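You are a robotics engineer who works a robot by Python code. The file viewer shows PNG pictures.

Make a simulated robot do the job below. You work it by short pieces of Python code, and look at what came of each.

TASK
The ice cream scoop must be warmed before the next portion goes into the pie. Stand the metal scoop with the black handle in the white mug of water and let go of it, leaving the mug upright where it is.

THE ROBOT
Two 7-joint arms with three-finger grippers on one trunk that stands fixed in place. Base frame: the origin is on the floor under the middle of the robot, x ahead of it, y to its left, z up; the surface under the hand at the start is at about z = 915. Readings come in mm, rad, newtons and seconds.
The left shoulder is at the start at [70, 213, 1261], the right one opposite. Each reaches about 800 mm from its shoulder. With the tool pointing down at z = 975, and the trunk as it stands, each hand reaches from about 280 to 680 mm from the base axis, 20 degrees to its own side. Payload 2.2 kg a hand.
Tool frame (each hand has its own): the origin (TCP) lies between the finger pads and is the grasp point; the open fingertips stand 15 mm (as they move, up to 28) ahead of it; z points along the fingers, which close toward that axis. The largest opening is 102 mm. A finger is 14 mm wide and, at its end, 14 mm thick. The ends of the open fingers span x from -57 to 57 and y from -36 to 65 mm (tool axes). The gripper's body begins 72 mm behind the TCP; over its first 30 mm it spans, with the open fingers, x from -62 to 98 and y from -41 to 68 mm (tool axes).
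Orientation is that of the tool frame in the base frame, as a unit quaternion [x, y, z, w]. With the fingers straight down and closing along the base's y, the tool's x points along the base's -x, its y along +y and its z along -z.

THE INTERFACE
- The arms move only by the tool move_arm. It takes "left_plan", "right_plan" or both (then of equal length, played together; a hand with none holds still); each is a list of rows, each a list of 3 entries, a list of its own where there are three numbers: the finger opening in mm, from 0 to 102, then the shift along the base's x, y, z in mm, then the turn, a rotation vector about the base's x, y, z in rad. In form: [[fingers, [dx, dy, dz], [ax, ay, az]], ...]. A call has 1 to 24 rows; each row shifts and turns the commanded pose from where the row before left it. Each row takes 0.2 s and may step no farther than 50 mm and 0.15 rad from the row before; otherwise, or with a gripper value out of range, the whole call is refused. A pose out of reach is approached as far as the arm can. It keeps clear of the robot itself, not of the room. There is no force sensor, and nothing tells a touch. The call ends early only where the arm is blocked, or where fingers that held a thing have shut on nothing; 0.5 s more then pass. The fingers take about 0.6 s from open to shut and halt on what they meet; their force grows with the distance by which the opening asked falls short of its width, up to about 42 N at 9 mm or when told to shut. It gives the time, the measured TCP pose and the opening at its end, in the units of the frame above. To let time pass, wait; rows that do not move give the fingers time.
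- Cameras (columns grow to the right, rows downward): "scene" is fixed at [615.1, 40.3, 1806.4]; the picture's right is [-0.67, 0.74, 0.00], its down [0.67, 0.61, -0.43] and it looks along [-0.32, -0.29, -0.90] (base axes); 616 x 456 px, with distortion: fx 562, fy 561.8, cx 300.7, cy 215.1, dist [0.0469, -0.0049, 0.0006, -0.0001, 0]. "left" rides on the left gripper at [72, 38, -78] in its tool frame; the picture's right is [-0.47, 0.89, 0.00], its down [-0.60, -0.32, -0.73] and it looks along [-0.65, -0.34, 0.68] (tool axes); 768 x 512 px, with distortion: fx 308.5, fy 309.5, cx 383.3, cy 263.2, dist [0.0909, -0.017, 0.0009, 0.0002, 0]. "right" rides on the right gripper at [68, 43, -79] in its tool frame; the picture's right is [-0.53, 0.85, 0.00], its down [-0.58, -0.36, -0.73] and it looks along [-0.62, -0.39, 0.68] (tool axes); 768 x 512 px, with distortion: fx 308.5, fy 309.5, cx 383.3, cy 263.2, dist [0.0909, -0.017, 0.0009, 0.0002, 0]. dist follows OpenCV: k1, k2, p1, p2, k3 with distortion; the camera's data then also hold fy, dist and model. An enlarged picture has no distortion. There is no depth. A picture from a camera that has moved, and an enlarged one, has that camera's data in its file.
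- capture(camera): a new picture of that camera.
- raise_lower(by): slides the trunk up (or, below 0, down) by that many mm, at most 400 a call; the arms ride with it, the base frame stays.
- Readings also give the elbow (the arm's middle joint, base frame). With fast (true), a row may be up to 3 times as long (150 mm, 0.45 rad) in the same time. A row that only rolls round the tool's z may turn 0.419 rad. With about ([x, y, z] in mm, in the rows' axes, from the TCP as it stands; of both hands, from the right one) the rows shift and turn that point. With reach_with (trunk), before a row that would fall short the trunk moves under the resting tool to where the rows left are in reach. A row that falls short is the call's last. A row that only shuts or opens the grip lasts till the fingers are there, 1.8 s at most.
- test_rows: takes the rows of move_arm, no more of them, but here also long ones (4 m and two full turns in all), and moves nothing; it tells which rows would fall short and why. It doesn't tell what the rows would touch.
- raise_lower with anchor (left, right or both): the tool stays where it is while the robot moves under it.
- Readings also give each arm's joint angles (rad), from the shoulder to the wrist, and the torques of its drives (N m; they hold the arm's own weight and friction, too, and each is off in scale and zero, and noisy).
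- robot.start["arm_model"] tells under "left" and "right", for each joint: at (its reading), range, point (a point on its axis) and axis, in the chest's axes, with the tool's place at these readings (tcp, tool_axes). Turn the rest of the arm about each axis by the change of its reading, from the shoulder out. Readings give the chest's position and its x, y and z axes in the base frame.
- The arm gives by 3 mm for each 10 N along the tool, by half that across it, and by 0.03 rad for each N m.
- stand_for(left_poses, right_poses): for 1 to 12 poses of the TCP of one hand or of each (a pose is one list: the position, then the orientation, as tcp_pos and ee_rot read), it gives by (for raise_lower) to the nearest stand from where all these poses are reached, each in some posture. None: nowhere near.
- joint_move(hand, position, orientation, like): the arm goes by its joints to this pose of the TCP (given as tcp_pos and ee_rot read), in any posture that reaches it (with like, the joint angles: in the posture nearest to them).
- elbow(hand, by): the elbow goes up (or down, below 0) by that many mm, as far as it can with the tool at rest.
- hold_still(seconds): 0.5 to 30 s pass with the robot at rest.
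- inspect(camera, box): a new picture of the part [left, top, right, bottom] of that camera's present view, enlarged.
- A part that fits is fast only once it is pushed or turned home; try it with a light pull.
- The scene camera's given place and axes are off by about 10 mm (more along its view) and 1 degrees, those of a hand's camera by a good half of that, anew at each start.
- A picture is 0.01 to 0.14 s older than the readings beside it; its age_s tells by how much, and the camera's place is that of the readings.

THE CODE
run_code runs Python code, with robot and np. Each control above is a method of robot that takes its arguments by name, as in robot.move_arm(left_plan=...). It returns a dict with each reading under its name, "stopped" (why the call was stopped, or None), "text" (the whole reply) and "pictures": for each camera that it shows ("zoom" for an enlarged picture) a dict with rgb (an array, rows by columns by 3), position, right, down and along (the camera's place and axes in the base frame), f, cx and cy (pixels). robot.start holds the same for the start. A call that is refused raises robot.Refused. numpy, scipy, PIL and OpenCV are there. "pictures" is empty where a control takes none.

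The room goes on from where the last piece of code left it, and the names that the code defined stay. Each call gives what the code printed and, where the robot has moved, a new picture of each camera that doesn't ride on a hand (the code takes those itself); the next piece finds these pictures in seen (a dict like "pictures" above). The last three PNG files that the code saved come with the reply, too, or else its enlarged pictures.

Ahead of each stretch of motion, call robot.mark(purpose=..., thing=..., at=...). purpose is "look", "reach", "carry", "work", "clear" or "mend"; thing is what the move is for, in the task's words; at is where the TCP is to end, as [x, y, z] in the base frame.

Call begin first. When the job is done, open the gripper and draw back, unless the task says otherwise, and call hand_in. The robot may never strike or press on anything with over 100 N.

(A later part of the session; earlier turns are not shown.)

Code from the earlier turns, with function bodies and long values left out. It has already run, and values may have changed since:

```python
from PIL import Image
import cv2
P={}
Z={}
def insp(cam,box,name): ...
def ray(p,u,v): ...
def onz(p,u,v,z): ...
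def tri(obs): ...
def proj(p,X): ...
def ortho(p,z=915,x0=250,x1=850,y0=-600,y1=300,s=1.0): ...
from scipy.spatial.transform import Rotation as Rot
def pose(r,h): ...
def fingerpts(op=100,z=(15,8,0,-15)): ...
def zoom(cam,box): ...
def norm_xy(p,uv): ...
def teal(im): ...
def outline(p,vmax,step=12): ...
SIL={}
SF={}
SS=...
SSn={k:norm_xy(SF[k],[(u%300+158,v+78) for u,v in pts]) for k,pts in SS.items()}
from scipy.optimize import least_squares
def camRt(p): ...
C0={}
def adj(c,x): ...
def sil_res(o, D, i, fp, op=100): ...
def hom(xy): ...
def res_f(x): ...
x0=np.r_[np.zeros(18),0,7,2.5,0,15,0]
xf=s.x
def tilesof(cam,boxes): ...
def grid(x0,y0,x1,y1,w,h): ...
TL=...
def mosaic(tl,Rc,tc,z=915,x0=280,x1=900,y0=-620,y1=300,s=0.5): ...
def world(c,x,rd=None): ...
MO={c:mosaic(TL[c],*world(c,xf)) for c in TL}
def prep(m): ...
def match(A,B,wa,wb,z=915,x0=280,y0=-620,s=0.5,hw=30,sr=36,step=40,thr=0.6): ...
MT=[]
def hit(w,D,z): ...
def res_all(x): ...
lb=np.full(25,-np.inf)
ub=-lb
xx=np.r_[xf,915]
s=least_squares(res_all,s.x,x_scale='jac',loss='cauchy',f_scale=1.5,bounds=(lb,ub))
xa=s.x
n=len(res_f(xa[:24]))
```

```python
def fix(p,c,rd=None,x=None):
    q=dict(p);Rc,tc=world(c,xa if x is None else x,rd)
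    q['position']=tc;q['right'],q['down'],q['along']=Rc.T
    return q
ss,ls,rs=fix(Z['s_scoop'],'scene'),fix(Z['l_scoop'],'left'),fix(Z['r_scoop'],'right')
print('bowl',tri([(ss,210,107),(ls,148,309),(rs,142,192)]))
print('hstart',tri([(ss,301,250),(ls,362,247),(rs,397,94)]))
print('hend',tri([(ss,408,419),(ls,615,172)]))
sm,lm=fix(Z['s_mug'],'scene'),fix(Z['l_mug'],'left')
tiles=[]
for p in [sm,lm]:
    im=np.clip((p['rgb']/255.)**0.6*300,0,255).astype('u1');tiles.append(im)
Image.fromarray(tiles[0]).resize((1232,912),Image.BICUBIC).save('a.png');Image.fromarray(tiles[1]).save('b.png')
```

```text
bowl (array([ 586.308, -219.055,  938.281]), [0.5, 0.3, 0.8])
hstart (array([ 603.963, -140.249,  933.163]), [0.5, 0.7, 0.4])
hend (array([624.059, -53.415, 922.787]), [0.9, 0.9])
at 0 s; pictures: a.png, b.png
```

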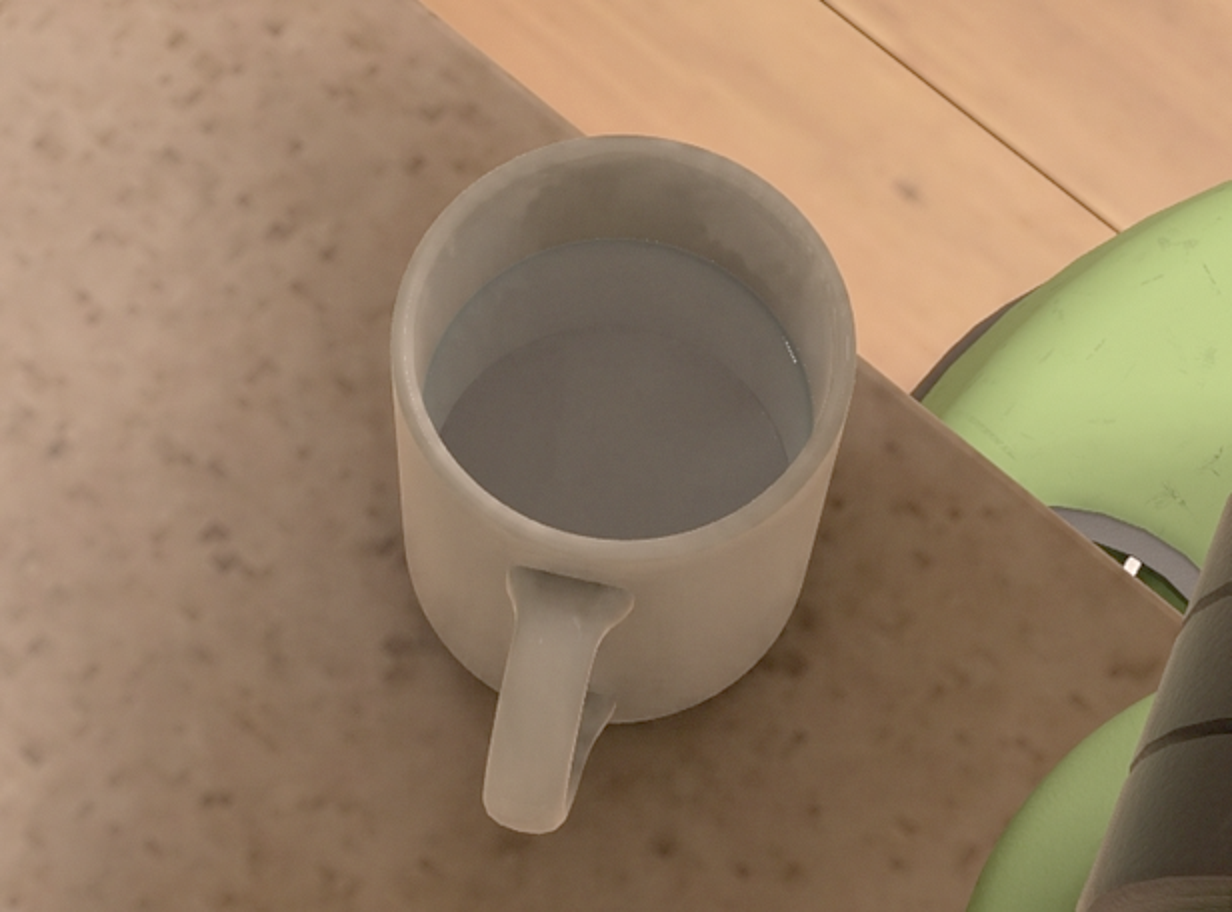

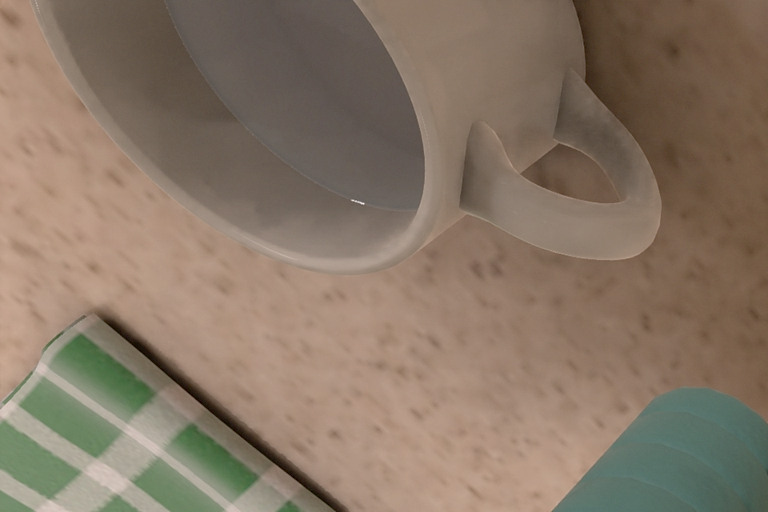

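```python
h2=lambda L:[((u-.5)/2,(v-.5)/2) for u,v in L]
outer=[(sm,h2([(392,340),(410,263),(460,193),(540,148),(625,134),(720,153),(800,210),(843,275),(856,340)])),(lm,[(32,8),(60,68),(110,135),(180,203),(260,252),(330,273),(370,272)])]
inner=[(sm,h2([(445,445),(500,502),(560,530),(625,540),(700,528),(760,495),(800,452)])),(lm,[(357,3),(390,52),(415,112),(425,165),(421,200)])]
water=[(sm,h2([(435,365),(480,290),(545,250),(620,238),(700,257),(765,310),(795,362)])),(lm,[(166,3),(195,65),(240,122),(300,173),(357,202),(400,210)])]
base=[(sm,h2([(425,620),(460,665),(495,690),(640,722),(710,700),(765,655),(795,605)])),(lm,[(577,12),(585,55)])]
floor=[(sm,h2([(450,405),(490,360),(550,332),(610,325),(680,340),(740,378),(780,435)]))]
def rr(S,c,z): return np.array([np.linalg.norm(onz(p,u,v,z)[:2]-c) for p,L in S for u,v in L])
def f(x): return np.r_[rr(outer,x[:2],x[2])-x[3],rr(inner,x[:2],x[2])-x[4],rr(water,x[:2],x[5])-x[4]]
s=least_squares(f,[360,-150,1010,40,35,980]);print(s.x,s.fun.std());mug=s.x
for z in [913,916,920,925,930]: print(z,rr(base,mug[:2],z),rr(floor,mug[:2],z))
# scoop sizes
print('bowl dia',np.linalg.norm(onz(ss,150,107,938)-onz(ss,271,107,938)))
for a,b,z in [((286,265),(324,240),933),((303,305),(350,277),931),((345,370),(395,340),927),((372,415),(424,384),925)]:
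    A,B=onz(ss,*a,z),onz(ss,*b,z);print((A+B)/2,np.linalg.norm(A-B))
```

```text
[ 353.561 -157.464 1006.586   40.421   35.089  973.652] 0.3942498359864049
913 [37.894 37.312 36.61  36.438 36.805 37.049 37.348 35.975 36.097] [40.301 42.678 43.662 43.87  43.238 41.792 39.318]
916 [38.349 38.021 37.465 37.409 37.601 37.549 37.533 37.347 37.261] [39.496 41.636 42.458 42.603 42.006 40.713 38.507]
920 [38.993 38.989 38.617 38.707 38.679 38.251 37.828 39.188 38.851] [38.457 40.265 40.857 40.914 40.366 39.29  37.459]
925 [39.855 40.233 40.076 40.333 40.053 39.183 38.273 41.506 40.892] [37.214 38.582 38.865 38.804 38.322 37.538 36.208]
930 [40.776 41.512 41.553 41.963 41.451 40.171 38.799 43.839 42.984] [36.042 36.939 36.886 36.694 36.285 35.82  35.028]
bowl dia 58.06447367913955
[ 603.973 -138.018  933.   ] 20.506307048232145
[ 609.489 -118.594  931.   ] 24.57018279718323
[616.128 -84.291 927.   ] 25.96404830427374
[621.362 -61.493 925.   ] 26.779448469376334
at 0 s; pictures: none, as the robot has not moved
```

```python
def ease(n,ramp=3):
    w=np.minimum(1,np.minimum(np.arange(1,n+1),np.arange(n,0,-1))/ramp);return np.r_[0,np.cumsum(w)]/w.sum()
def rows_from(ps,Rs,ops):
    return [[float(ops[i]),[float(v) for v in ps[i]-ps[i-1]],[float(v) for v in Rot.from_matrix(Rs[i]@Rs[i-1].T).as_rotvec()]] for i in range(1,len(ps))]
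def slerp(R0,R1,u): return Rot.from_rotvec(Rot.from_matrix(R1@R0.T).as_rotvec()*u).as_matrix()@R0
hx=np.array([0.220,0.9755,0]);hx/=np.linalg.norm(hx);hz=np.array([0,0,-1.]);hy=np.cross(hz,hx)
Rg=np.stack([hx,hy,hz],1)
G=np.array([614.9,-92.2,944])-6.5*hy
t0,R0=pose(robot.start,'right')
pre=G+[0,0,70]
Rp=Rot.from_rotvec(hy*np.radians(66)).as_matrix()@Rg
print(G,Rp)
ps=[t0,pre,G,G+[0,0,70],np.array([364,-120,1165.]),np.array([360,-115,1063.])];Rs=[R0,Rg,Rg,Rg,Rp,Rp]
r=robot.test_rows(right_plan=rows_from(ps,Rs,[75]*6));print(r['text'])
print(robot.stand_for(right_poses=[list(p)+list(Rot.from_matrix(R).as_quat()) for p,R in zip(ps[1:],Rs[1:])])['text'])
```

```text
[608.559 -90.77  944.   ] [[ 0.089  0.975  0.201]
 [ 0.397 -0.22   0.891]
 [ 0.914  0.    -0.407]]
every row is in reach
by: None
at 0 s; pictures: scene
```

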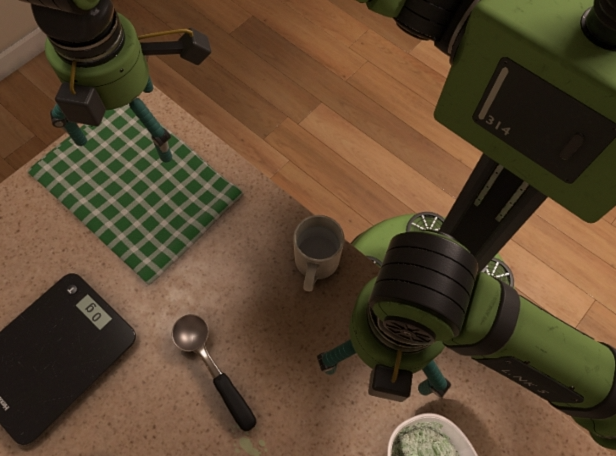

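```python
AM=robot.start['arm_model']['right'];rng=np.array(AM['range'])
def fk(q,chest=np.array([0.4,0.6,1261.])):
    R=np.eye(3);t=np.zeros(3);pts=[]
    for i in range(7):
        p=np.array(AM['point'][i]);a=np.array(AM['axis'][i]);pts.append(R@p+t+chest)
        Ri=Rot.from_rotvec(a/np.linalg.norm(a)*(q[i]-AM['at'][i])).as_matrix()
        t=t+R@(p-Ri@p);R=R@Ri
    return R@np.array(AM['tcp'])+t+chest,R@np.array(AM['tool_axes']).T,np.array(pts)
def ik(p,R,q0,chest=np.array([0.4,0.6,1261.])):
    def f(q):
        t,Rr,_=fk(q,chest);return np.r_[t-p,300*Rot.from_matrix(Rr@R.T).as_rotvec(),1.0*(q-q0)]
    s=least_squares(f,np.clip(q0,rng[:,0]+1e-3,rng[:,1]-1e-3),bounds=(rng[:,0],rng[:,1]));return s.x,np.linalg.norm(s.fun[:6])
q=np.array(AM['at'])
for i in range(1,len(ps)):
    for u in np.linspace(0,1,8)[1:]:
        q,e=ik(ps[i-1]+(ps[i]-ps[i-1])*u,slerp(Rs[i-1],Rs[i],u),q)
    print(i,q,round(e,2),fk(q)[2][[3,5]].round())
for p,R in zip(ps[1:],Rs[1:]): print(robot.stand_for(right_poses=[list(p)+list(Rot.from_matrix(R).as_quat())])['text'])
```

```text
1 [ 1.62   0.167 -1.851  0.843 -1.351  1.402 -0.698] 0.0 [[ 372. -235. 1268.]
 [ 609.  -91. 1228.]]
2 [ 1.49   0.12  -1.881  0.742 -1.386  1.296 -0.74 ] 0.0 [[ 371. -222. 1228.]
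 [ 609.  -91. 1158.]]
3 [ 1.62   0.166 -1.851  0.843 -1.351  1.402 -0.698] 0.0 [[ 372. -235. 1268.]
 [ 609.  -91. 1227.]]
4 [ 1.515  1.482 -1.551  2.382 -0.807  0.589 -0.895] 0.0 [[ 126. -511. 1258.]
 [ 321. -310. 1252.]]
5 [ 1.258  1.412 -1.69   2.316 -0.769  0.398 -1.274] 0.0 [[ 141. -506. 1234.]
 [ 317. -305. 1150.]]
by: 0.0
by: -100.0
by: 0.0
by: 0.0
by: 0.0
at 0 s; pictures: scene
```

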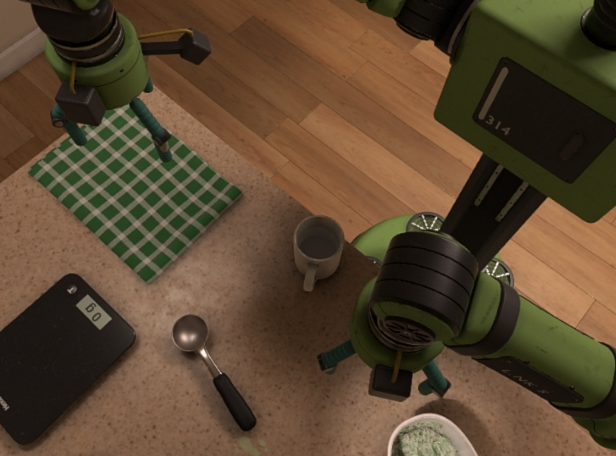

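```python
U=ease(15,3)
ctrl=pre+np.array([-25,-70,130.])
ps=[(1-u)**2*t0+2*u*(1-u)*ctrl+u*u*pre for u in U];Rs=[slerp(R0,Rg,u) for u in U]
ops=[100]*4+[74]*12
plan=rows_from(ps,Rs,ops)
print(max(np.linalg.norm(r[1]) for r in plan),max(np.linalg.norm(r[2]) for r in plan))
tr=robot.test_rows(right_plan=plan)['text'];print(tr)
assert 'every row' in tr
robot.mark(purpose='reach',thing='metal scoop with the black handle',at=[float(v) for v in pre])
r1=robot.move_arm(right_plan=plan);print(r1['text'])
cmdp,cmdR=pre.copy(),Rg.copy()
P1=robot.capture(camera='right')['pictures']['right'];Image.fromarray(P1['rgb']).save('r1.png')
```

```text
36.663325087426706 0.13789313608469425
every row is in reach
t: 3.8
left_tcp_pos: [476.1, 28.8, 1224.5]
left_ee_rot: [0.0, 1.0, -0.001, -0.001]
left_gripper_width: 100.0
left_joint angles: [1.735, 0.236, -1.206, 1.41, 1.676, -1.991, 1.227]
left_joint torques: [13.79, 0.78, 6.11, -0.88, -0.09, -0.15, -0.11]
left_elbow: [364.9, 255.3, 1323.0]
right_tcp_pos: [609.6, -91.0, 1013.1]
right_ee_rot: [0.782, 0.624, 0.0, -0.001]
right_gripper_width: 71.5
right_joint angles: [1.67, 0.14, -1.997, 0.829, -1.213, 1.342, -0.721]
right_joint torques: [18.26, 0.57, 4.3, -3.42, 0.16, -0.01, 0.01]
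right_elbow: [372.2, -228.7, 1280.6]
right joints allow a turn about the tool's z of: [3.84, -2.269]
trunk travel left (down, up): [-799.0, 141.0]
chest position: [-0.1, 1.0, 1262.2]
chest axes: [[1.0, 0.0, 0.0], [0.0, 1.0, 0.0], [0.0, 0.0, 1.0]]
at 4 s; pictures: scene, r1.png
```

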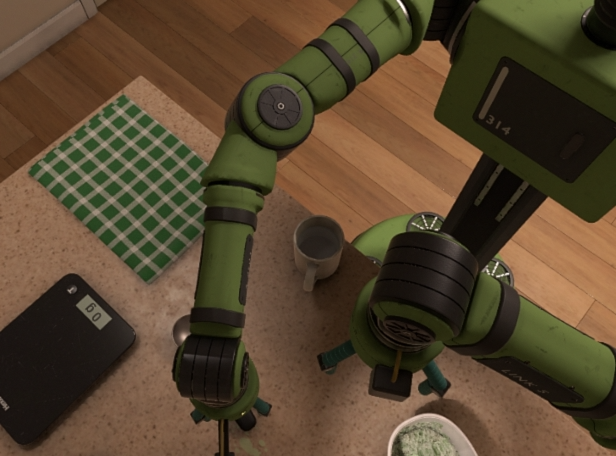

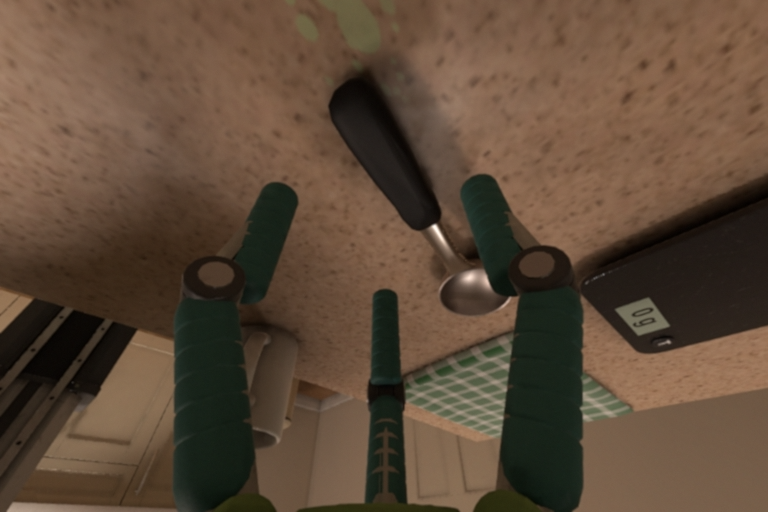

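```python
TL1=tilesof('right',grid(0,0,768,400,384,256))
w1=world('right',xa,r1)
M1=mosaic(TL1,*w1,z=913)
for c in ['scene','left','right']:
    w=world(c,xa);Mc=mosaic(TL[c],*w,z=913)
    MT.append((c,None,'right',r1)+match(Mc,M1,w,w1,z=913))
SIL1={};row=[]
for i,(u,v) in enumerate([(485,200),(386,312),(274,208)]):
    p=zoom('right',[u-72,v-48,u+72,v+48]);c=outline(p,450)
    if i==0: c=c[~((c[:,0]>440)&(c[:,1]>290))]
    if i==2: c=c[~((c[:,0]<320)&(c[:,1]>290))]
    SIL1[i]=norm_xy(p,c);im=p['rgb'].copy()
    for q in c: cv2.circle(im,(int(q[0]),int(q[1])),2,(255,255,0),-1)
    row.append(im[:,128:640])
Image.fromarray(np.hstack(row)).save('ft.png')
# allow for reading noise in each hand pose
RD=[('left',None),('right',None),('right',r1)]
def wn(c,x,rd):
    R,t=world(c,x,rd)
    for k,(h,r) in enumerate(RD):
        if h==c and r is rd:
            e=x[27+6*k:33+6*k];return Rot.from_rotvec(e[3:]).as_matrix()@R,t+e[:3]
    return R,t
def res2(x):
    r=[res_f(x[:24])]
    Rc,tc=adj('right',x[6:12]);fp=x[18:24].copy();fp[4]=x[26]
    for i in range(3): r.append(sil_res(tc,hom(SIL1[i])@Rc.T,i,fp,op=x[25])/0.4)
    for a,ra,b,rb,Da,Db in MT:
        r.append((hit(wn(a,x,ra),Da,x[24])-hit(wn(b,x,rb),Db,x[24]))[:,:2].ravel()/0.4)
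    r.append([(x[24]-915)/5]);r.append(x[27:]/np.tile([.4,.4,.4,.001,.001,.001],len(RD)))
    return np.concatenate(r)
xx=np.r_[xa,72,24,np.zeros(18)];xx[20]=0.8
lb2=np.r_[lb,np.full(20,-np.inf)];ub2=np.r_[ub,np.full(20,np.inf)]
s=least_squares(res2,xx,x_scale='jac',loss='soft_l1',bounds=(lb2,ub2),max_nfev=40);s=least_squares(res2,s.x,x_scale='jac',loss='cauchy',f_scale=1.5,bounds=(lb2,ub2),max_nfev=40)
xb=s.x;print(xb[:24].reshape(4,6),xb[24:27],xb[27:].reshape(-1,6),np.median(abs(s.fun)))
Z1=zoom('right',[290,60,560,330]);Image.fromarray(Z1['rgb']).save('z1.png')
```

```text
130 127 [-1.511  1.588]
80 76 [-1.265  0.485]
60 60 [-1.92  3.4 ]
[[-2.47  -3.129 -4.536  0.009 -0.004  0.011]
 [ 7.309  6.503 -0.505 -0.001 -0.005  0.002]
 [12.118  4.598 14.084  0.009 -0.003 -0.009]
 [ 0.5    6.625  0.5   -0.003 15.005  0.025]] [912.661  71.827  23.263] [[-0.316 -0.143  0.151  0.    -0.    -0.001]
 [-0.079 -0.343 -0.295 -0.002  0.    -0.   ]
 [ 1.002  0.174  0.49  -0.001 -0.     0.001]] 0.13608212638601458
at 4 s; pictures: ft.png, z1.png
```

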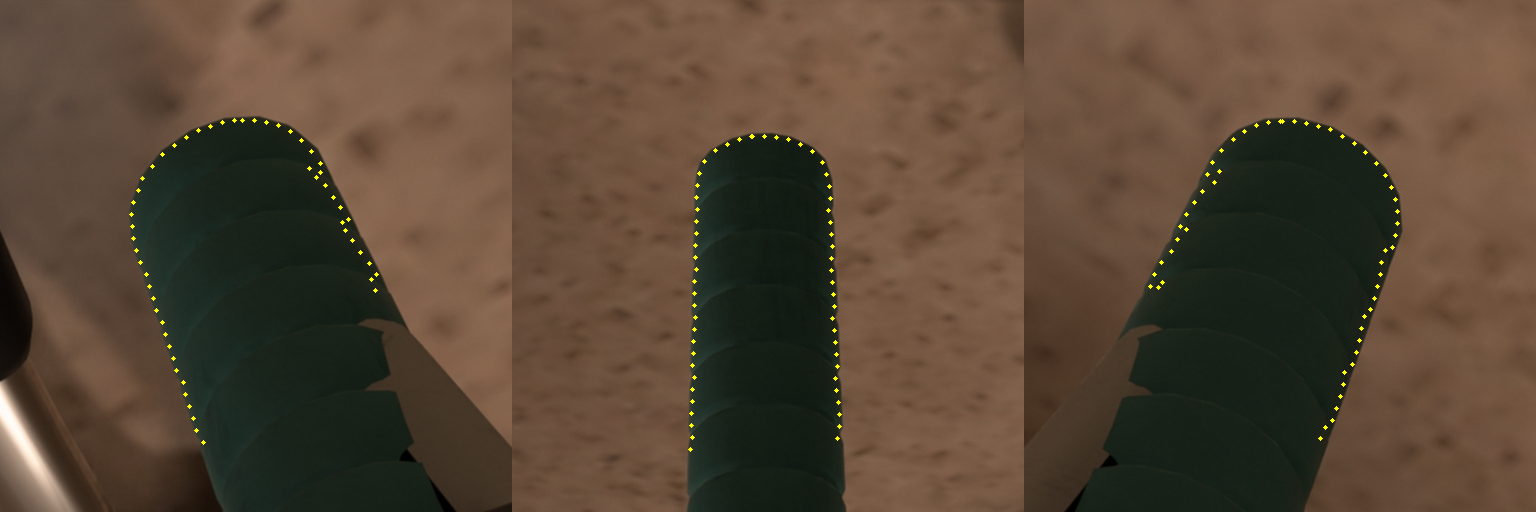

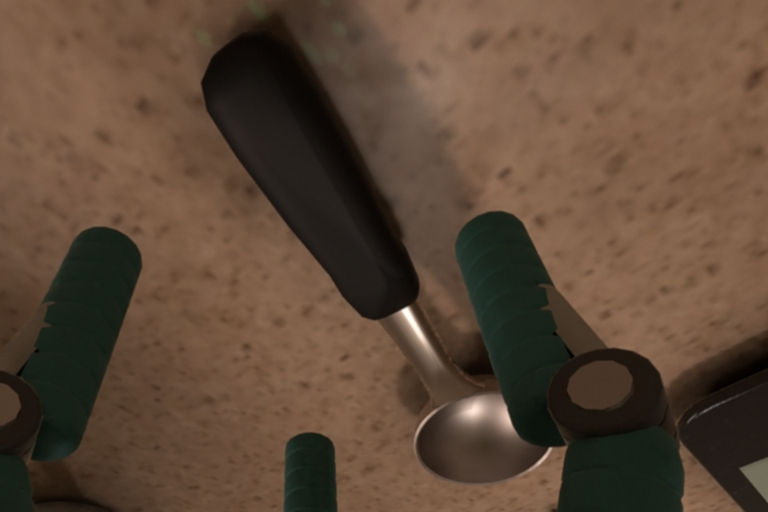

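```python
def fix(p,c,rd=None):
    q=dict(p);Rc,tc=wn(c,xb,rd)
    q['position']=tc;q['right'],q['down'],q['along']=Rc.T
    return q
ss,ls,rs,z1=fix(Z['s_scoop'],'scene'),fix(Z['l_scoop'],'left'),fix(Z['r_scoop'],'right'),fix(Z1,'right',r1)
Bw=tri([(ss,210,107),(ls,148,309),(rs,142,192),(z1,486,438)]);print('bowl',Bw);Bw=Bw[0]
print('hstart',tri([(ss,301,250),(ls,362,247),(rs,397,94)]))
im=np.clip((Z1['rgb']/255.)**0.6*300,0,255).astype('u1')
for a,b,z in [((286,265),(324,240),933),((303,305),(350,277),930),((345,370),(395,340),926),((372,415),(424,384),923)]:
    A,B=onz(ss,*a,z),onz(ss,*b,z);print((A+B)/2,np.linalg.norm(A-B))
    for q in proj(z1,[A,B,(A+B)/2]): cv2.circle(im,(int(q[0]),int(q[1])),2,(255,255,0),-1)
for op,col in [(72,(0,255,255)),(38,(255,0,0))]:
    for q in proj(z1,fingerpts(op,z=(18,)).reshape(-1,3)@Rg.T+G): cv2.circle(im,(int(q[0]),int(q[1])),4,col,-1)
Image.fromarray(im).save('z1.png')
sm,lm=fix(Z['s_mug'],'scene'),fix(Z['l_mug'],'left')
outer,inner,water=[[(sm,S[0][1]),(lm,S[1][1])] for S in (outer,inner,water)]
def f(x): return np.r_[rr(outer,x[:2],x[2])-x[3],rr(inner,x[:2],x[2])-x[4],rr(water,x[:2],x[5])-x[4]]
mug=least_squares(f,mug).x;print(mug)
```

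```text
bowl (array([ 586.484, -219.601,  937.808]), [0.1, 0.2, 1.3, 1.3])
hstart (array([ 603.611, -140.391,  933.261]), [0.5, 0.8, 0.4])
[ 603.621 -138.169  933.   ] 20.509330143966615
[ 609.123 -118.928  930.   ] 24.601166184026773
[615.78  -84.581 926.   ] 25.996928379048132
[621.02  -61.874 923.   ] 26.843323998674766
[ 353.152 -157.588 1006.814   40.402   35.114  973.781]
at 4 s; pictures: z1.png
```

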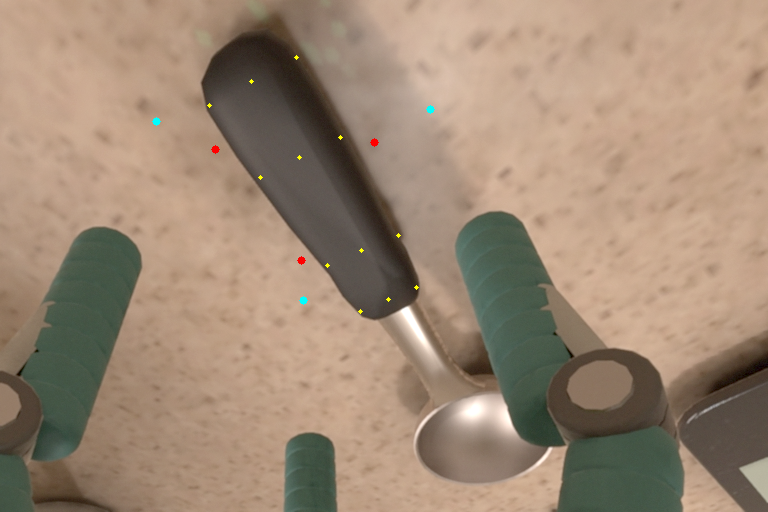

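```python
G=np.array([607.2,-90.8,943.6])
U=ease(5,2)
ps=[cmdp+(G-cmdp)*u for u in U]
plan=rows_from(ps,[Rg]*6,[74]*6)+[[74,[0,0,0],[0,0,0]],[20,[0,0,0],[0,0,0]]]
robot.mark(purpose='reach',thing='metal scoop with the black handle',at=[float(v) for v in G])
r2=robot.move_arm(right_plan=plan);print(r2['text'])
cmdp=G.copy()
P2=robot.capture(camera='right')['pictures']['right'];Image.fromarray(P2['rgb']).save('r2.png')
L2=zoom('left',[220,110,460,270]);Image.fromarray(L2['rgb']).save('l2.png')
```

```text
t: 6.1
left_tcp_pos: [476.1, 28.9, 1224.5]
left_ee_rot: [0.0, 1.0, -0.001, -0.001]
left_gripper_width: 100.0
left_joint angles: [1.735, 0.236, -1.206, 1.41, 1.676, -1.991, 1.227]
left_joint torques: [14.24, 0.42, 5.92, -0.84, -0.24, -0.09, -0.09]
left_elbow: [364.9, 255.3, 1323.0]
right_tcp_pos: [606.7, -91.3, 943.1]
right_ee_rot: [0.781, 0.624, 0.0, -0.001]
right_gripper_width: 35.5
right_joint angles: [1.531, 0.101, -2.018, 0.744, -1.257, 1.243, -0.75]
right_joint torques: [18.71, 0.54, 3.9, -3.37, 0.0, -0.04, 0.06]
right_elbow: [369.9, -217.8, 1235.4]
right joints allow a turn about the tool's z of: [3.84, -2.269]
trunk travel left (down, up): [-799.0, 141.0]
chest position: [-0.2, 1.1, 1262.2]
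chest axes: [[1.0, 0.0, 0.0001], [0.0, 1.0, -0.0001], [-0.0001, 0.0001, 1.0]]
at 6 s; pictures: scene, r2.png, l2.png
```

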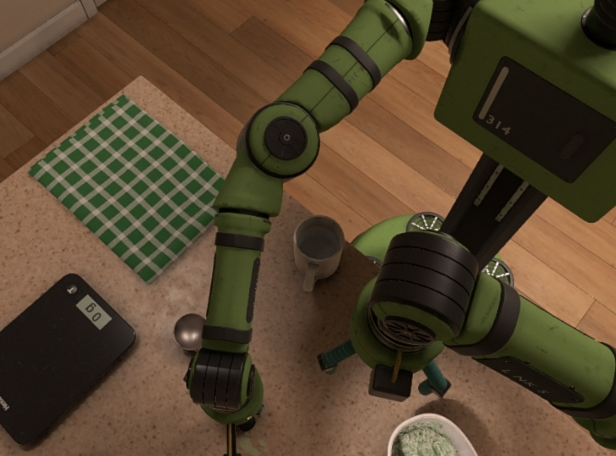

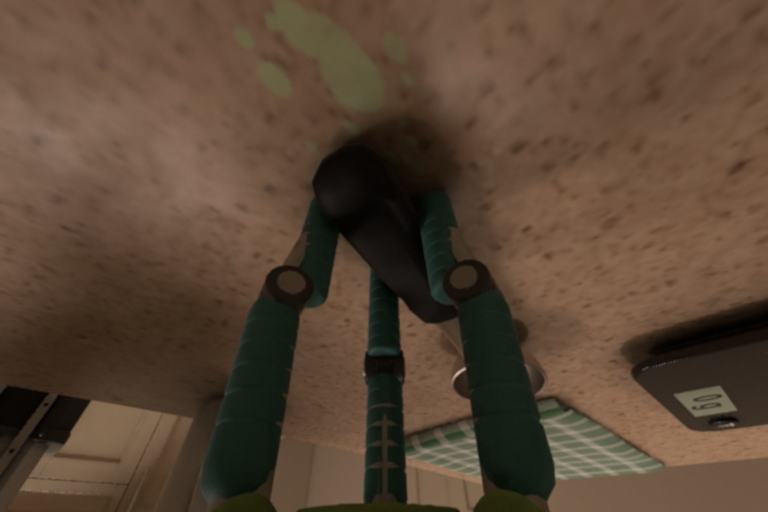

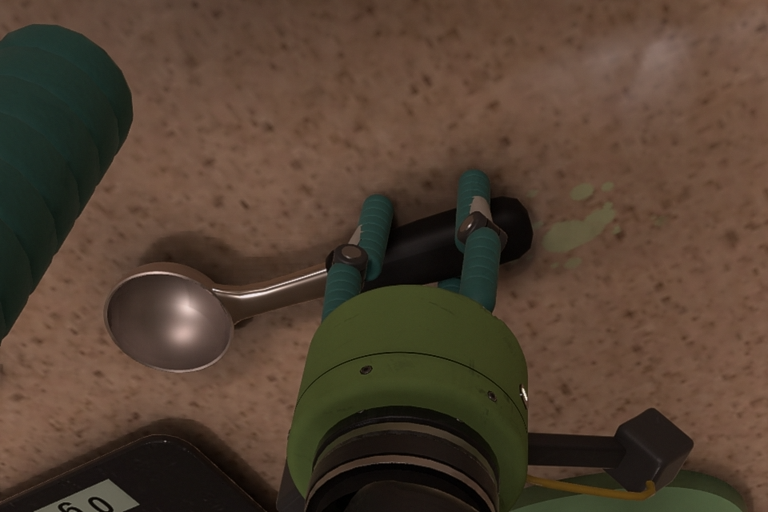

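```python
t2,R2=pose(r2,'right')
l2=fix(L2,'left');Bw2=onz(l2,169,321,938);print(Bw2)
Bt=R2.T@(Bw2-t2);print(Bt)
Rp=Rot.from_rotvec(hy*np.radians(66)).as_matrix()@Rg
b0=cmdp+Rg@Bt;b3=np.array([mug[0],mug[1],1062.])
b1=b0+[0,0,130];b2=b3+[70,-18,45]
uu=np.linspace(0,1,400)
bz=np.array([(1-u)**3*b0+3*u*(1-u)**2*b1+3*u*u*(1-u)*b2+u**3*b3 for u in uu])
sl=np.r_[0,np.cumsum(np.linalg.norm(np.diff(bz,axis=0),axis=1))];sl/=sl[-1]
U=ease(18,4)
bs=[np.array([np.interp(u,sl,bz[:,k]) for k in range(3)]) for u in U]
sm_=lambda v:(lambda w:w*w*(3-2*w))(np.clip(v,0,1))
Rs=[slerp(Rg,Rp,sm_((u-0.12)/0.88)) for u in U]
ps=[b-R@Bt for b,R in zip(bs,Rs)]
plan=rows_from(ps,Rs,[20]*len(ps))
print(max(np.linalg.norm(r[1]) for r in plan),max(np.linalg.norm(r[2]) for r in plan))
print(robot.test_rows(right_plan=plan)['text'])
tl,Rl=pose(r2,'left');LP=np.r_[fingerpts(100,z=(15,-10)).reshape(-1,3),fingerpts(130,z=(-35,)).reshape(-1,3)]@Rl.T+tl
q=np.array(r2['right_joint angles'])
for p,R,b in zip(ps,Rs,bs):
    q,e=ik(p,R,q);J=fk(q)[2]
    d=lambda X:np.linalg.norm(np.atleast_2d(X)[:,None]-LP[None],axis=2).min().round()
    print(b.round(),p.round(),q.round(2),'arm',d(np.r_[np.linspace(J[4],J[5],10),np.linspace(J[5],p,10)]),'cam',d(p+R@[85,52,-90]),'end',d(p+R@[45,6,20]))
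g=cv2.GaussianBlur(Z['l_mug']['rgb'].astype('f4'),(0,0),1.5)
Image.fromarray(np.clip((g-25)*8,0,255).astype('u1')).save('b.png')
```

```text
[ 583.247 -219.269  938.   ]
[-129.996    5.38     4.929]
31.70019974243339 0.13016846665327308
every row is in reach
[ 584. -219.  939.] [607. -91. 944.] [ 1.54  0.11 -2.02  0.76 -1.26  1.24 -0.74] arm 130.0 cam 233.0 end 306.0
[ 584. -219.  944.] [607. -91. 949.] [ 1.55  0.11 -2.02  0.77 -1.25  1.25 -0.74] arm 128.0 cam 229.0 end 301.0
[ 583. -219.  955.] [606. -91. 960.] [ 1.57  0.13 -2.01  0.8  -1.25  1.26 -0.73] arm 125.0 cam 220.0 end 291.0
[ 580. -218.  970.] [604. -90. 975.] [ 1.61  0.15 -2.01  0.85 -1.25  1.28 -0.7 ] arm 121.0 cam 207.0 end 275.0
[ 574. -216.  991.] [597. -88. 997.] [ 1.66  0.18 -2.    0.94 -1.24  1.29 -0.66] arm 113.0 cam 187.0 end 253.0
[ 564. -214. 1009.] [ 588.  -86. 1021.] [ 1.72  0.25 -1.98  1.07 -1.23  1.28 -0.61] arm 104.0 cam 162.0 end 225.0
[ 552. -210. 1026.] [ 575.  -84. 1047.] [ 1.77  0.34 -1.95  1.22 -1.21  1.25 -0.56] arm 107.0 cam 134.0 end 192.0
[ 537. -206. 1041.] [ 559.  -82. 1074.] [ 1.82  0.45 -1.91  1.36 -1.19  1.21 -0.52] arm 113.0 cam 108.0 end 158.0
[ 520. -202. 1053.] [ 542.  -82. 1100.] [ 1.85  0.56 -1.86  1.51 -1.17  1.15 -0.49] arm 114.0 cam 88.0 end 123.0
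[ 502. -197. 1063.] [ 522.  -84. 1125.] [ 1.87  0.69 -1.82  1.65 -1.14  1.09 -0.48] arm 113.0 cam 70.0 end 92.0
[ 483. -192. 1070.] [ 501.  -88. 1147.] [ 1.88  0.81 -1.77  1.78 -1.1   1.01 -0.48] arm 111.0 cam 75.0 end 69.0
[ 463. -186. 1076.] [ 479.  -93. 1165.] [ 1.87  0.94 -1.73  1.91 -1.06  0.94 -0.5 ] arm 114.0 cam 98.0 end 65.0
[ 443. -181. 1079.] [ 456.  -99. 1179.] [ 1.84  1.07 -1.69  2.02 -1.01  0.86 -0.54] arm 108.0 cam 126.0 end 73.0
[ 422. -176. 1080.] [ 433. -105. 1189.] [ 1.81  1.18 -1.66  2.12 -0.95  0.78 -0.6 ] arm 107.0 cam 154.0 end 69.0
[ 402. -170. 1079.] [ 410. -109. 1193.] [ 1.77  1.29 -1.65  2.22 -0.88  0.71 -0.68] arm 112.0 cam 162.0 end 73.0
[ 381. -165. 1074.] [ 388. -112. 1193.] [ 1.74  1.38 -1.64  2.3  -0.83  0.65 -0.75] arm 120.0 cam 166.0 end 78.0
[ 367. -161. 1069.] [ 373. -112. 1190.] [ 1.71  1.43 -1.65  2.36 -0.82  0.61 -0.78] arm 126.0 cam 167.0 end 84.0
[ 358. -159. 1065.] [ 363. -110. 1185.] [ 1.7   1.45 -1.66  2.4  -0.82  0.59 -0.79] arm 130.0 cam 166.0 end 88.0
[ 353. -158. 1062.] [ 359. -109. 1183.] [ 1.7   1.46 -1.67  2.42 -0.83  0.58 -0.79] arm 132.0 cam 165.0 end 91.0
at 6 s; pictures: scene, b.png
```

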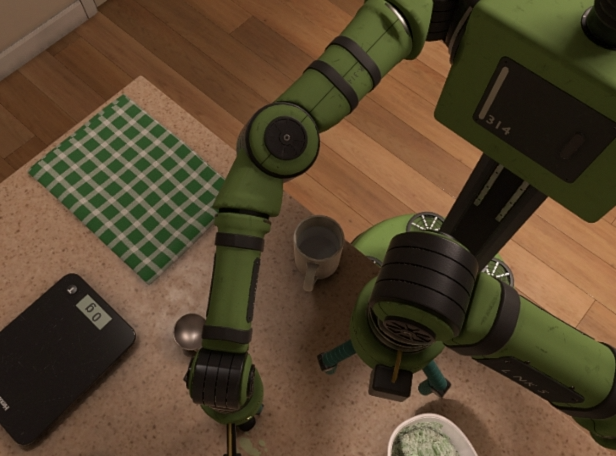

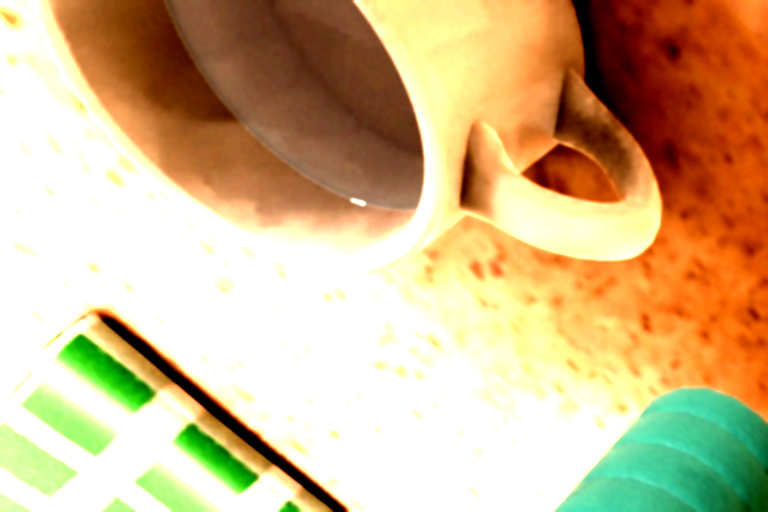

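```python
def refr(p,u,v,z,n=1.333):
    o,d=ray(p,u,v);X=o+d*(mug[5]-o[2])/d[2];h=d[:2]/n;d2=np.r_[h,-np.sqrt(1-h@h)];return X+d2*(z-X[2])/d2[2]
fl=[(sm,floor[0][1]),(lm,[(268,15),(300,62),(350,112),(405,150)])]
for n in [1,1.333]:
    s=least_squares(lambda x:[np.linalg.norm(refr(p,u,v,x[0],n)[:2]-mug[:2])-x[1] for p,L in fl for u,v in L],[920,35]);print(n,s.x,s.fun.std())
b1=b0+[0,-5,130];b2=b3+[70,-45,45]
bz=np.array([(1-u)**3*b0+3*u*(1-u)**2*b1+3*u*u*(1-u)*b2+u**3*b3 for u in uu])
sl=np.r_[0,np.cumsum(np.linalg.norm(np.diff(bz,axis=0),axis=1))];sl/=sl[-1]
bs=[np.array([np.interp(u,sl,bz[:,k]) for k in range(3)]) for u in U]
ps=[b-R@Bt for b,R in zip(bs,Rs)]
plan=rows_from(ps,Rs,[20]*len(ps))
assert 'every row' in robot.test_rows(right_plan=plan)['text']
robot.mark(purpose='carry',thing='metal scoop with the black handle',at=[float(v) for v in ps[-1]])
r3=robot.move_arm(right_plan=plan);print(r3['text'])
cmdp,cmdR=ps[-1].copy(),Rs[-1].copy();print(cmdp)
P3=robot.capture(camera='right')['pictures']['right'];Image.fromarray(P3['rgb']).save('r3.png')
L3=robot.capture(camera='left')['pictures']['left'];Image.fromarray(L3['rgb']).save('l3.png')
S3=zoom('scene',[240,170,400,310]);Image.fromarray(S3['rgb']).save('s3.png')
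```

```text
1 [939.528  33.225] 0.6661831873263496
1.333 [921.275  34.335] 0.6237996452046694
t: 10.2
left_tcp_pos: [476.3, 28.7, 1224.4]
left_ee_rot: [0.0, 1.0, -0.001, -0.001]
left_gripper_width: 100.0
left_joint angles: [1.737, 0.236, -1.206, 1.408, 1.676, -1.991, 1.225]
left_joint torques: [13.92, 0.11, 6.07, -0.81, -0.15, -0.08, -0.11]
left_elbow: [366.9, 254.8, 1321.7]
right_tcp_pos: [359.9, -109.8, 1182.0]
right_ee_rot: [0.655, 0.524, 0.426, -0.339]
right_gripper_width: 35.5
right_joint angles: [1.669, 1.457, -1.639, 2.414, -0.848, 0.574, -0.777]
right_joint torques: [7.36, 0.49, 6.16, -0.09, 0.56, -1.45, 0.08]
right_elbow: [132.0, -508.2, 1266.1]
right joints allow a turn about the tool's z of: [3.84, -2.269]
trunk travel left (down, up): [-799.0, 141.0]
chest position: [1.0, 0.6, 1261.6]
chest axes: [[1.0, 0.0, -0.0002], [0.0, 1.0, 0.0], [0.0002, 0.0, 1.0]]
[ 358.546 -109.219 1182.762]
at 10 s; pictures: scene, r3.png, l3.png, s3.png
```

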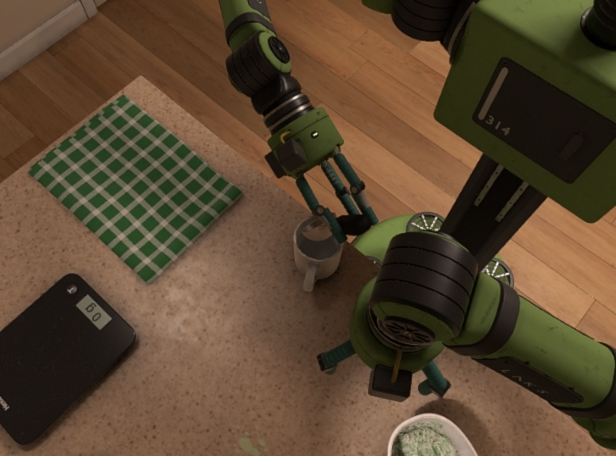

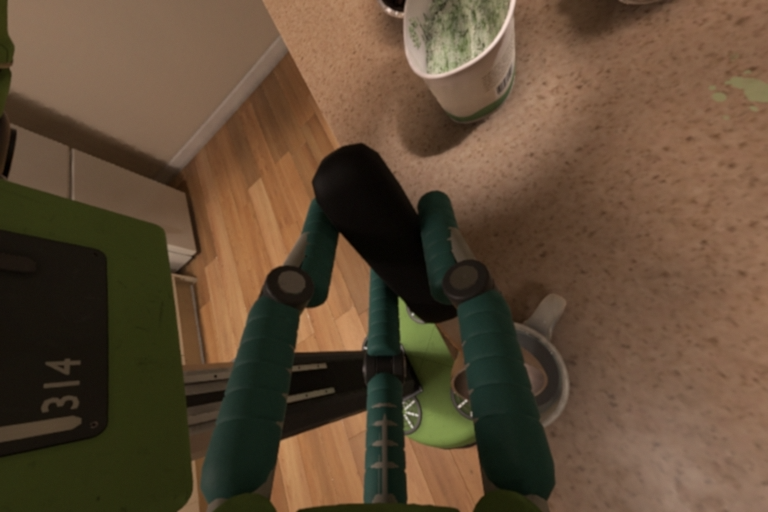

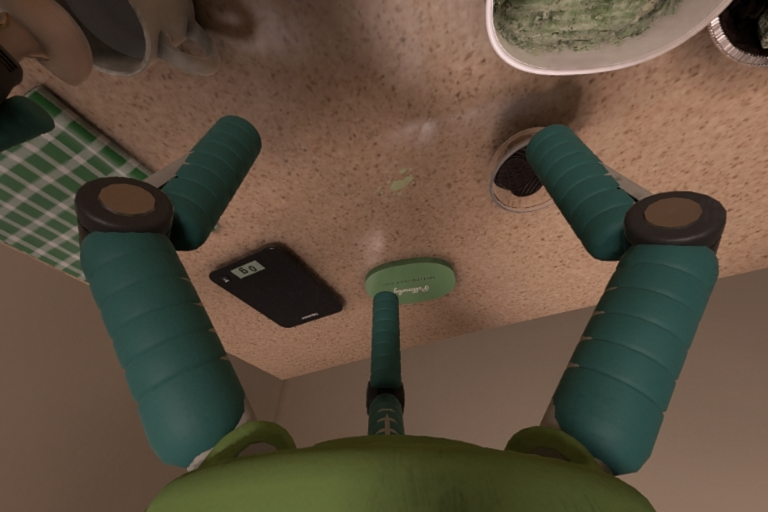

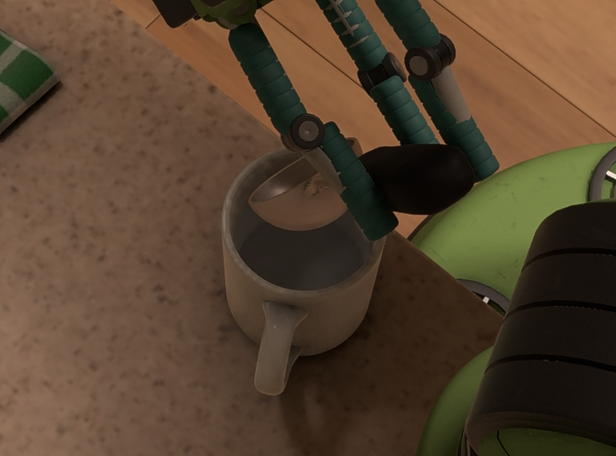

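```python
th=np.linspace(0,2*np.pi,48,endpoint=False)
def overlay(p,rd,tilt=5,gam=0.65):
    t,R=pose(rd,'right')
    a=np.radians(tilt);e1=np.array([np.cos(a),0,np.sin(a)]);e2=np.array([0,1.,0])
    rim=(Bt+29*(np.outer(np.cos(th),e1)+np.outer(np.sin(th),e2)))@R.T+t
    im=np.clip((p['rgb']/255.)**gam*290,0,255).astype('u1')
    for X,col in [(rim,(255,255,0))]+[(np.c_[mug[0]+r*np.cos(th),mug[1]+r*np.sin(th),np.full(48,mug[2])],(0,255,255)) for r in mug[3:5]]:
        for q in proj(p,X): cv2.circle(im,(int(round(q[0])),int(round(q[1]))),1,col,-1)
    return im
def views(rd,sb=[268,195,368,290],lb_=[0,0,210,140],rb=[410,290,620,460]):
    out={}
    for c,b in [('scene',sb),('left',lb_),('right',rb)]:
        p=fix(zoom(c,b),c,rd if c=='right' else None);out[c]=p
        Image.fromarray(overlay(p,rd)).save(f'v_{c}.png')
    return out
V3=views(r3)
t3,R3=pose(r3,'right');print(t3+R3@Bt)
```

```text
[ 354.721 -158.287 1061.276]
at 10 s; pictures: v_scene.png, v_left.png, v_right.png
```

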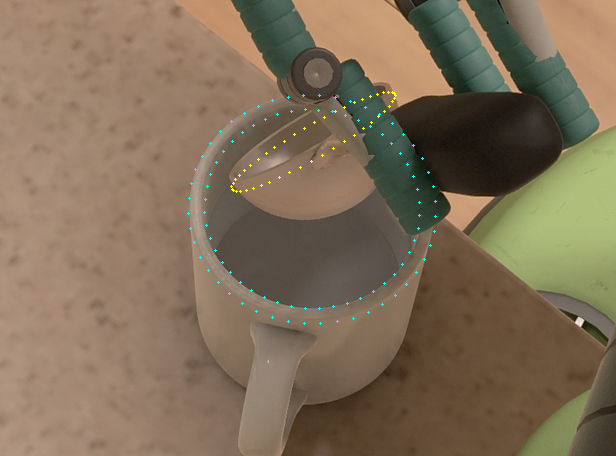

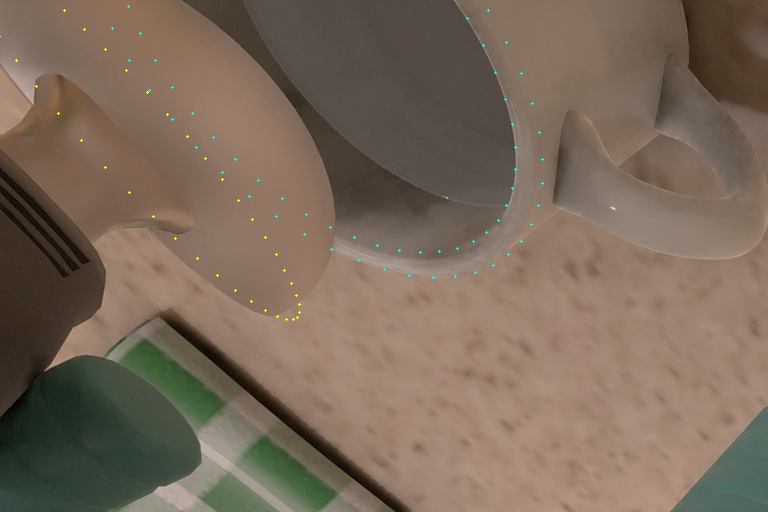

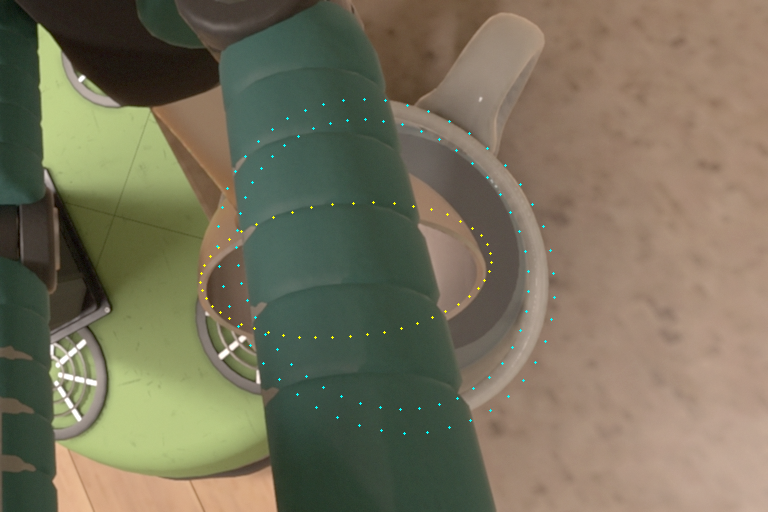

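```python
obs=[(V3['right'],[(201,285),(208,262),(225,243),(240,236),(212,315),(235,331),(252,336),(425,222),(455,232),(478,251),(486,272),(476,298),(452,316)]),
     (V3['scene'],[(229,183),(236,191),(245,158),(275,133),(300,117),(385,83),(396,90)]),(V3['left'],[(165,243),(205,277),(245,305),(275,316)])]
tt=np.linspace(0,2*np.pi,3000)
def fb(x):
    e1=np.array([np.cos(x[3]),0,np.sin(x[3])]);rim=(x[:3]+29*(np.outer(np.cos(tt),e1)+np.outer(np.sin(tt),[0,1,0])))@R3.T+t3
    r=[]
    for p,L in obs: r+=list(np.linalg.norm(proj(p,rim)[None]-np.array(L)[:,None],axis=2).min(1)/3)
    return np.r_[r,(x[:3]-Bt)/2]
s=least_squares(fb,np.r_[Bt,0.1],diff_step=1e-3,x_scale=[1,1,1,.03]);print(s.x,abs(s.fun).max())
assert np.linalg.norm(s.x[:3]-Bt)<4
Bt=s.x[:3].copy()
off=np.array([-2.0,0.3,0.5])   # commanded minus seen
M=np.array([mug[0],mug[1],0])
bstart=cmdp+cmdR@Bt
Rf=Rot.from_rotvec(hy*np.radians(62)).as_matrix()@Rg
zs=[1053,1038,1020,1002,986,973,963,956.5,953,951]
cs=[2,2,2,2.5,4,6,8,9,9.5,9.5]
fs=[0,0,0,0.05,0.15,0.35,0.6,0.8,0.93,1]
bs=[bstart]+[M+off+[0,0,z]-c*hx for z,c in zip(zs,cs)]
Rs=[cmdR]+[slerp(cmdR,Rf,u) for u in fs]
ps=[b-R@Bt for b,R in zip(bs,Rs)]
plan=rows_from(ps,Rs,[20]*len(ps));print(np.array(bs))
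assert 'every row' in robot.test_rows(right_plan=plan)['text']
robot.mark(purpose='carry',thing='metal scoop with the black handle',at=[float(v) for v in ps[-1]])
r4=robot.move_arm(right_plan=plan);print(r4['text'])
cmdp,cmdR=ps[-1].copy(),Rs[-1].copy()
t4,R4=pose(r4,'right');print(cmdp,t4+R4@Bt)
V4=views(r4)
```

```text
[-129.738    4.264    2.992    0.102] 2.4665523168497683
[[ 351.697 -158.967 1063.023]
 [ 350.712 -159.239 1053.5  ]
 [ 350.712 -159.239 1038.5  ]
 [ 350.712 -159.239 1020.5  ]
 [ 350.602 -159.727 1002.5  ]
 [ 350.272 -161.19   986.5  ]
 [ 349.832 -163.141  973.5  ]
 [ 349.392 -165.092  963.5  ]
 [ 349.172 -166.068  957.   ]
 [ 349.062 -166.556  953.5  ]
 [ 349.062 -166.556  951.5  ]]
t: 12.6
left_tcp_pos: [476.3, 28.8, 1224.4]
left_ee_rot: [0.0, 1.0, -0.001, -0.001]
left_gripper_width: 100.0
left_joint angles: [1.737, 0.236, -1.206, 1.408, 1.676, -1.991, 1.225]
left_joint torques: [14.68, -0.18, 6.32, -0.79, -0.14, -0.15, -0.11]
left_elbow: [366.9, 254.8, 1321.7]
right_tcp_pos: [358.6, -107.8, 1066.6]
right_ee_rot: [0.669, 0.535, 0.402, -0.324]
right_gripper_width: 35.5
right_joint angles: [1.503, 1.382, -1.897, 2.356, -0.965, 0.382, -1.023]
right_joint torques: [7.66, 0.73, 5.84, 2.39, 0.42, -1.12, 0.12]
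right_elbow: [154.1, -504.7, 1246.7]
right joints allow a turn about the tool's z of: [4.363, -2.094]
trunk travel left (down, up): [-799.0, 141.0]
chest position: [1.0, 0.7, 1261.6]
chest axes: [[1.0, 0.0, -0.0002], [0.0, 1.0, 0.0], [0.0002, 0.0, 1.0]]
[ 357.722 -108.778 1067.457] [ 349.753 -165.199  950.47 ]
at 13 s; pictures: scene, v_scene.png, v_left.png, v_right.png
```

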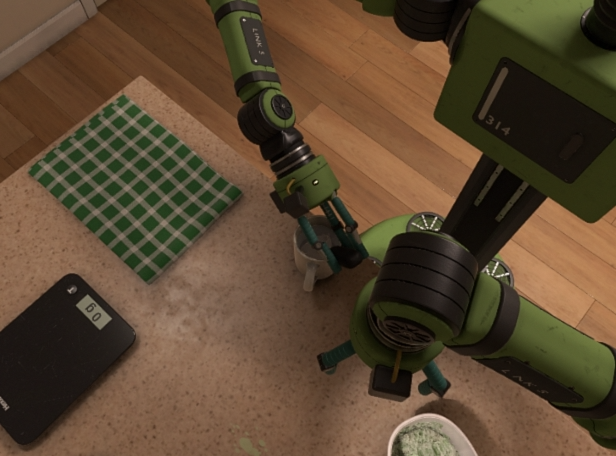

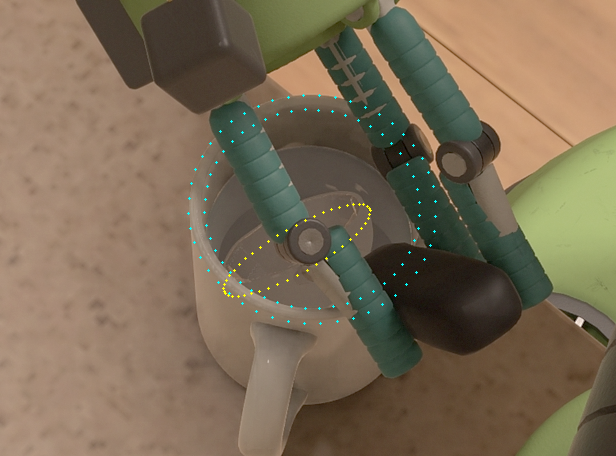

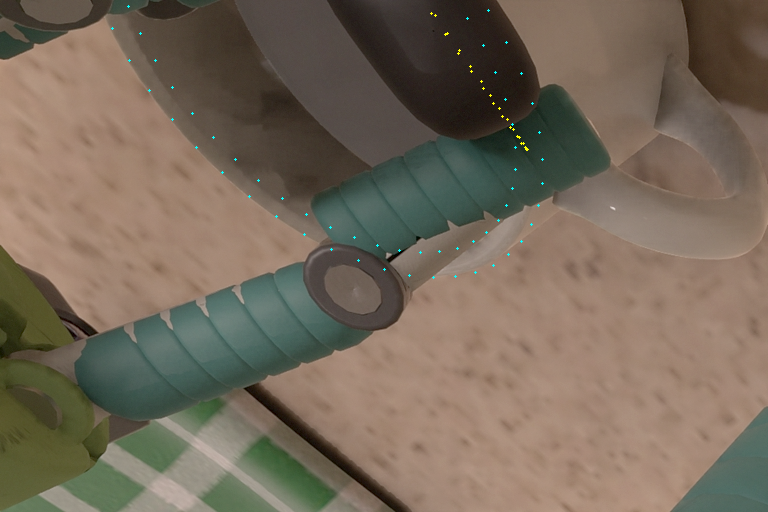

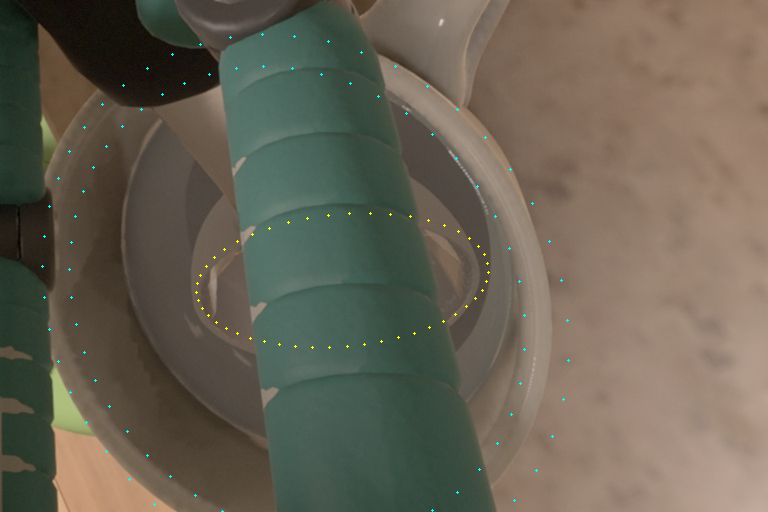

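```python
robot.mark(purpose='clear',thing='metal scoop with the black handle',at=[float(v) for v in cmdp+[0,0,-1]])
r5=robot.move_arm(right_plan=[[38,[0,0,-1],[0,0,0]],[46,[0,0,0],[0,0,0]],[62,[0,0,0],[0,0,0]]]);print(r5['text'])
cmdp=cmdp+[0,0,-1]
P5=robot.capture(camera='right')['pictures']['right'];Image.fromarray(P5['rgb']).save('r5.png')
Image.fromarray(overlay(fix(zoom('scene',[268,195,368,290]),'scene'),r5)).save('v_scene.png')
Image.fromarray(overlay(fix(zoom('left',[0,0,210,140]),'left'),r5)).save('v_left.png')
```

```text
t: 13.8
left_tcp_pos: [476.1, 28.8, 1224.4]
left_ee_rot: [0.0, 1.0, -0.001, -0.001]
left_gripper_width: 100.0
left_joint angles: [1.737, 0.236, -1.206, 1.408, 1.676, -1.991, 1.225]
left_joint torques: [14.2, 0.53, 6.02, -0.64, -0.2, -0.1, -0.08]
left_elbow: [366.9, 254.8, 1321.7]
right_tcp_pos: [357.9, -107.1, 1064.2]
right_ee_rot: [0.669, 0.534, 0.403, -0.323]
right_gripper_width: 59.6
right_joint angles: [1.501, 1.379, -1.899, 2.356, -0.969, 0.377, -1.021]
right_joint torques: [7.36, 0.79, 5.63, 2.41, 0.41, -0.86, 0.06]
right_elbow: [150.5, -506.2, 1246.6]
right joints allow a turn about the tool's z of: [4.363, -2.094]
trunk travel left (down, up): [-799.0, 141.0]
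chest position: [0.8, 0.7, 1261.6]
chest axes: [[1.0, 0.0, 0.0], [0.0, 1.0, 0.0], [0.0, 0.0, 1.0]]
at 14 s; pictures: scene, r5.png, v_scene.png, v_left.png
```

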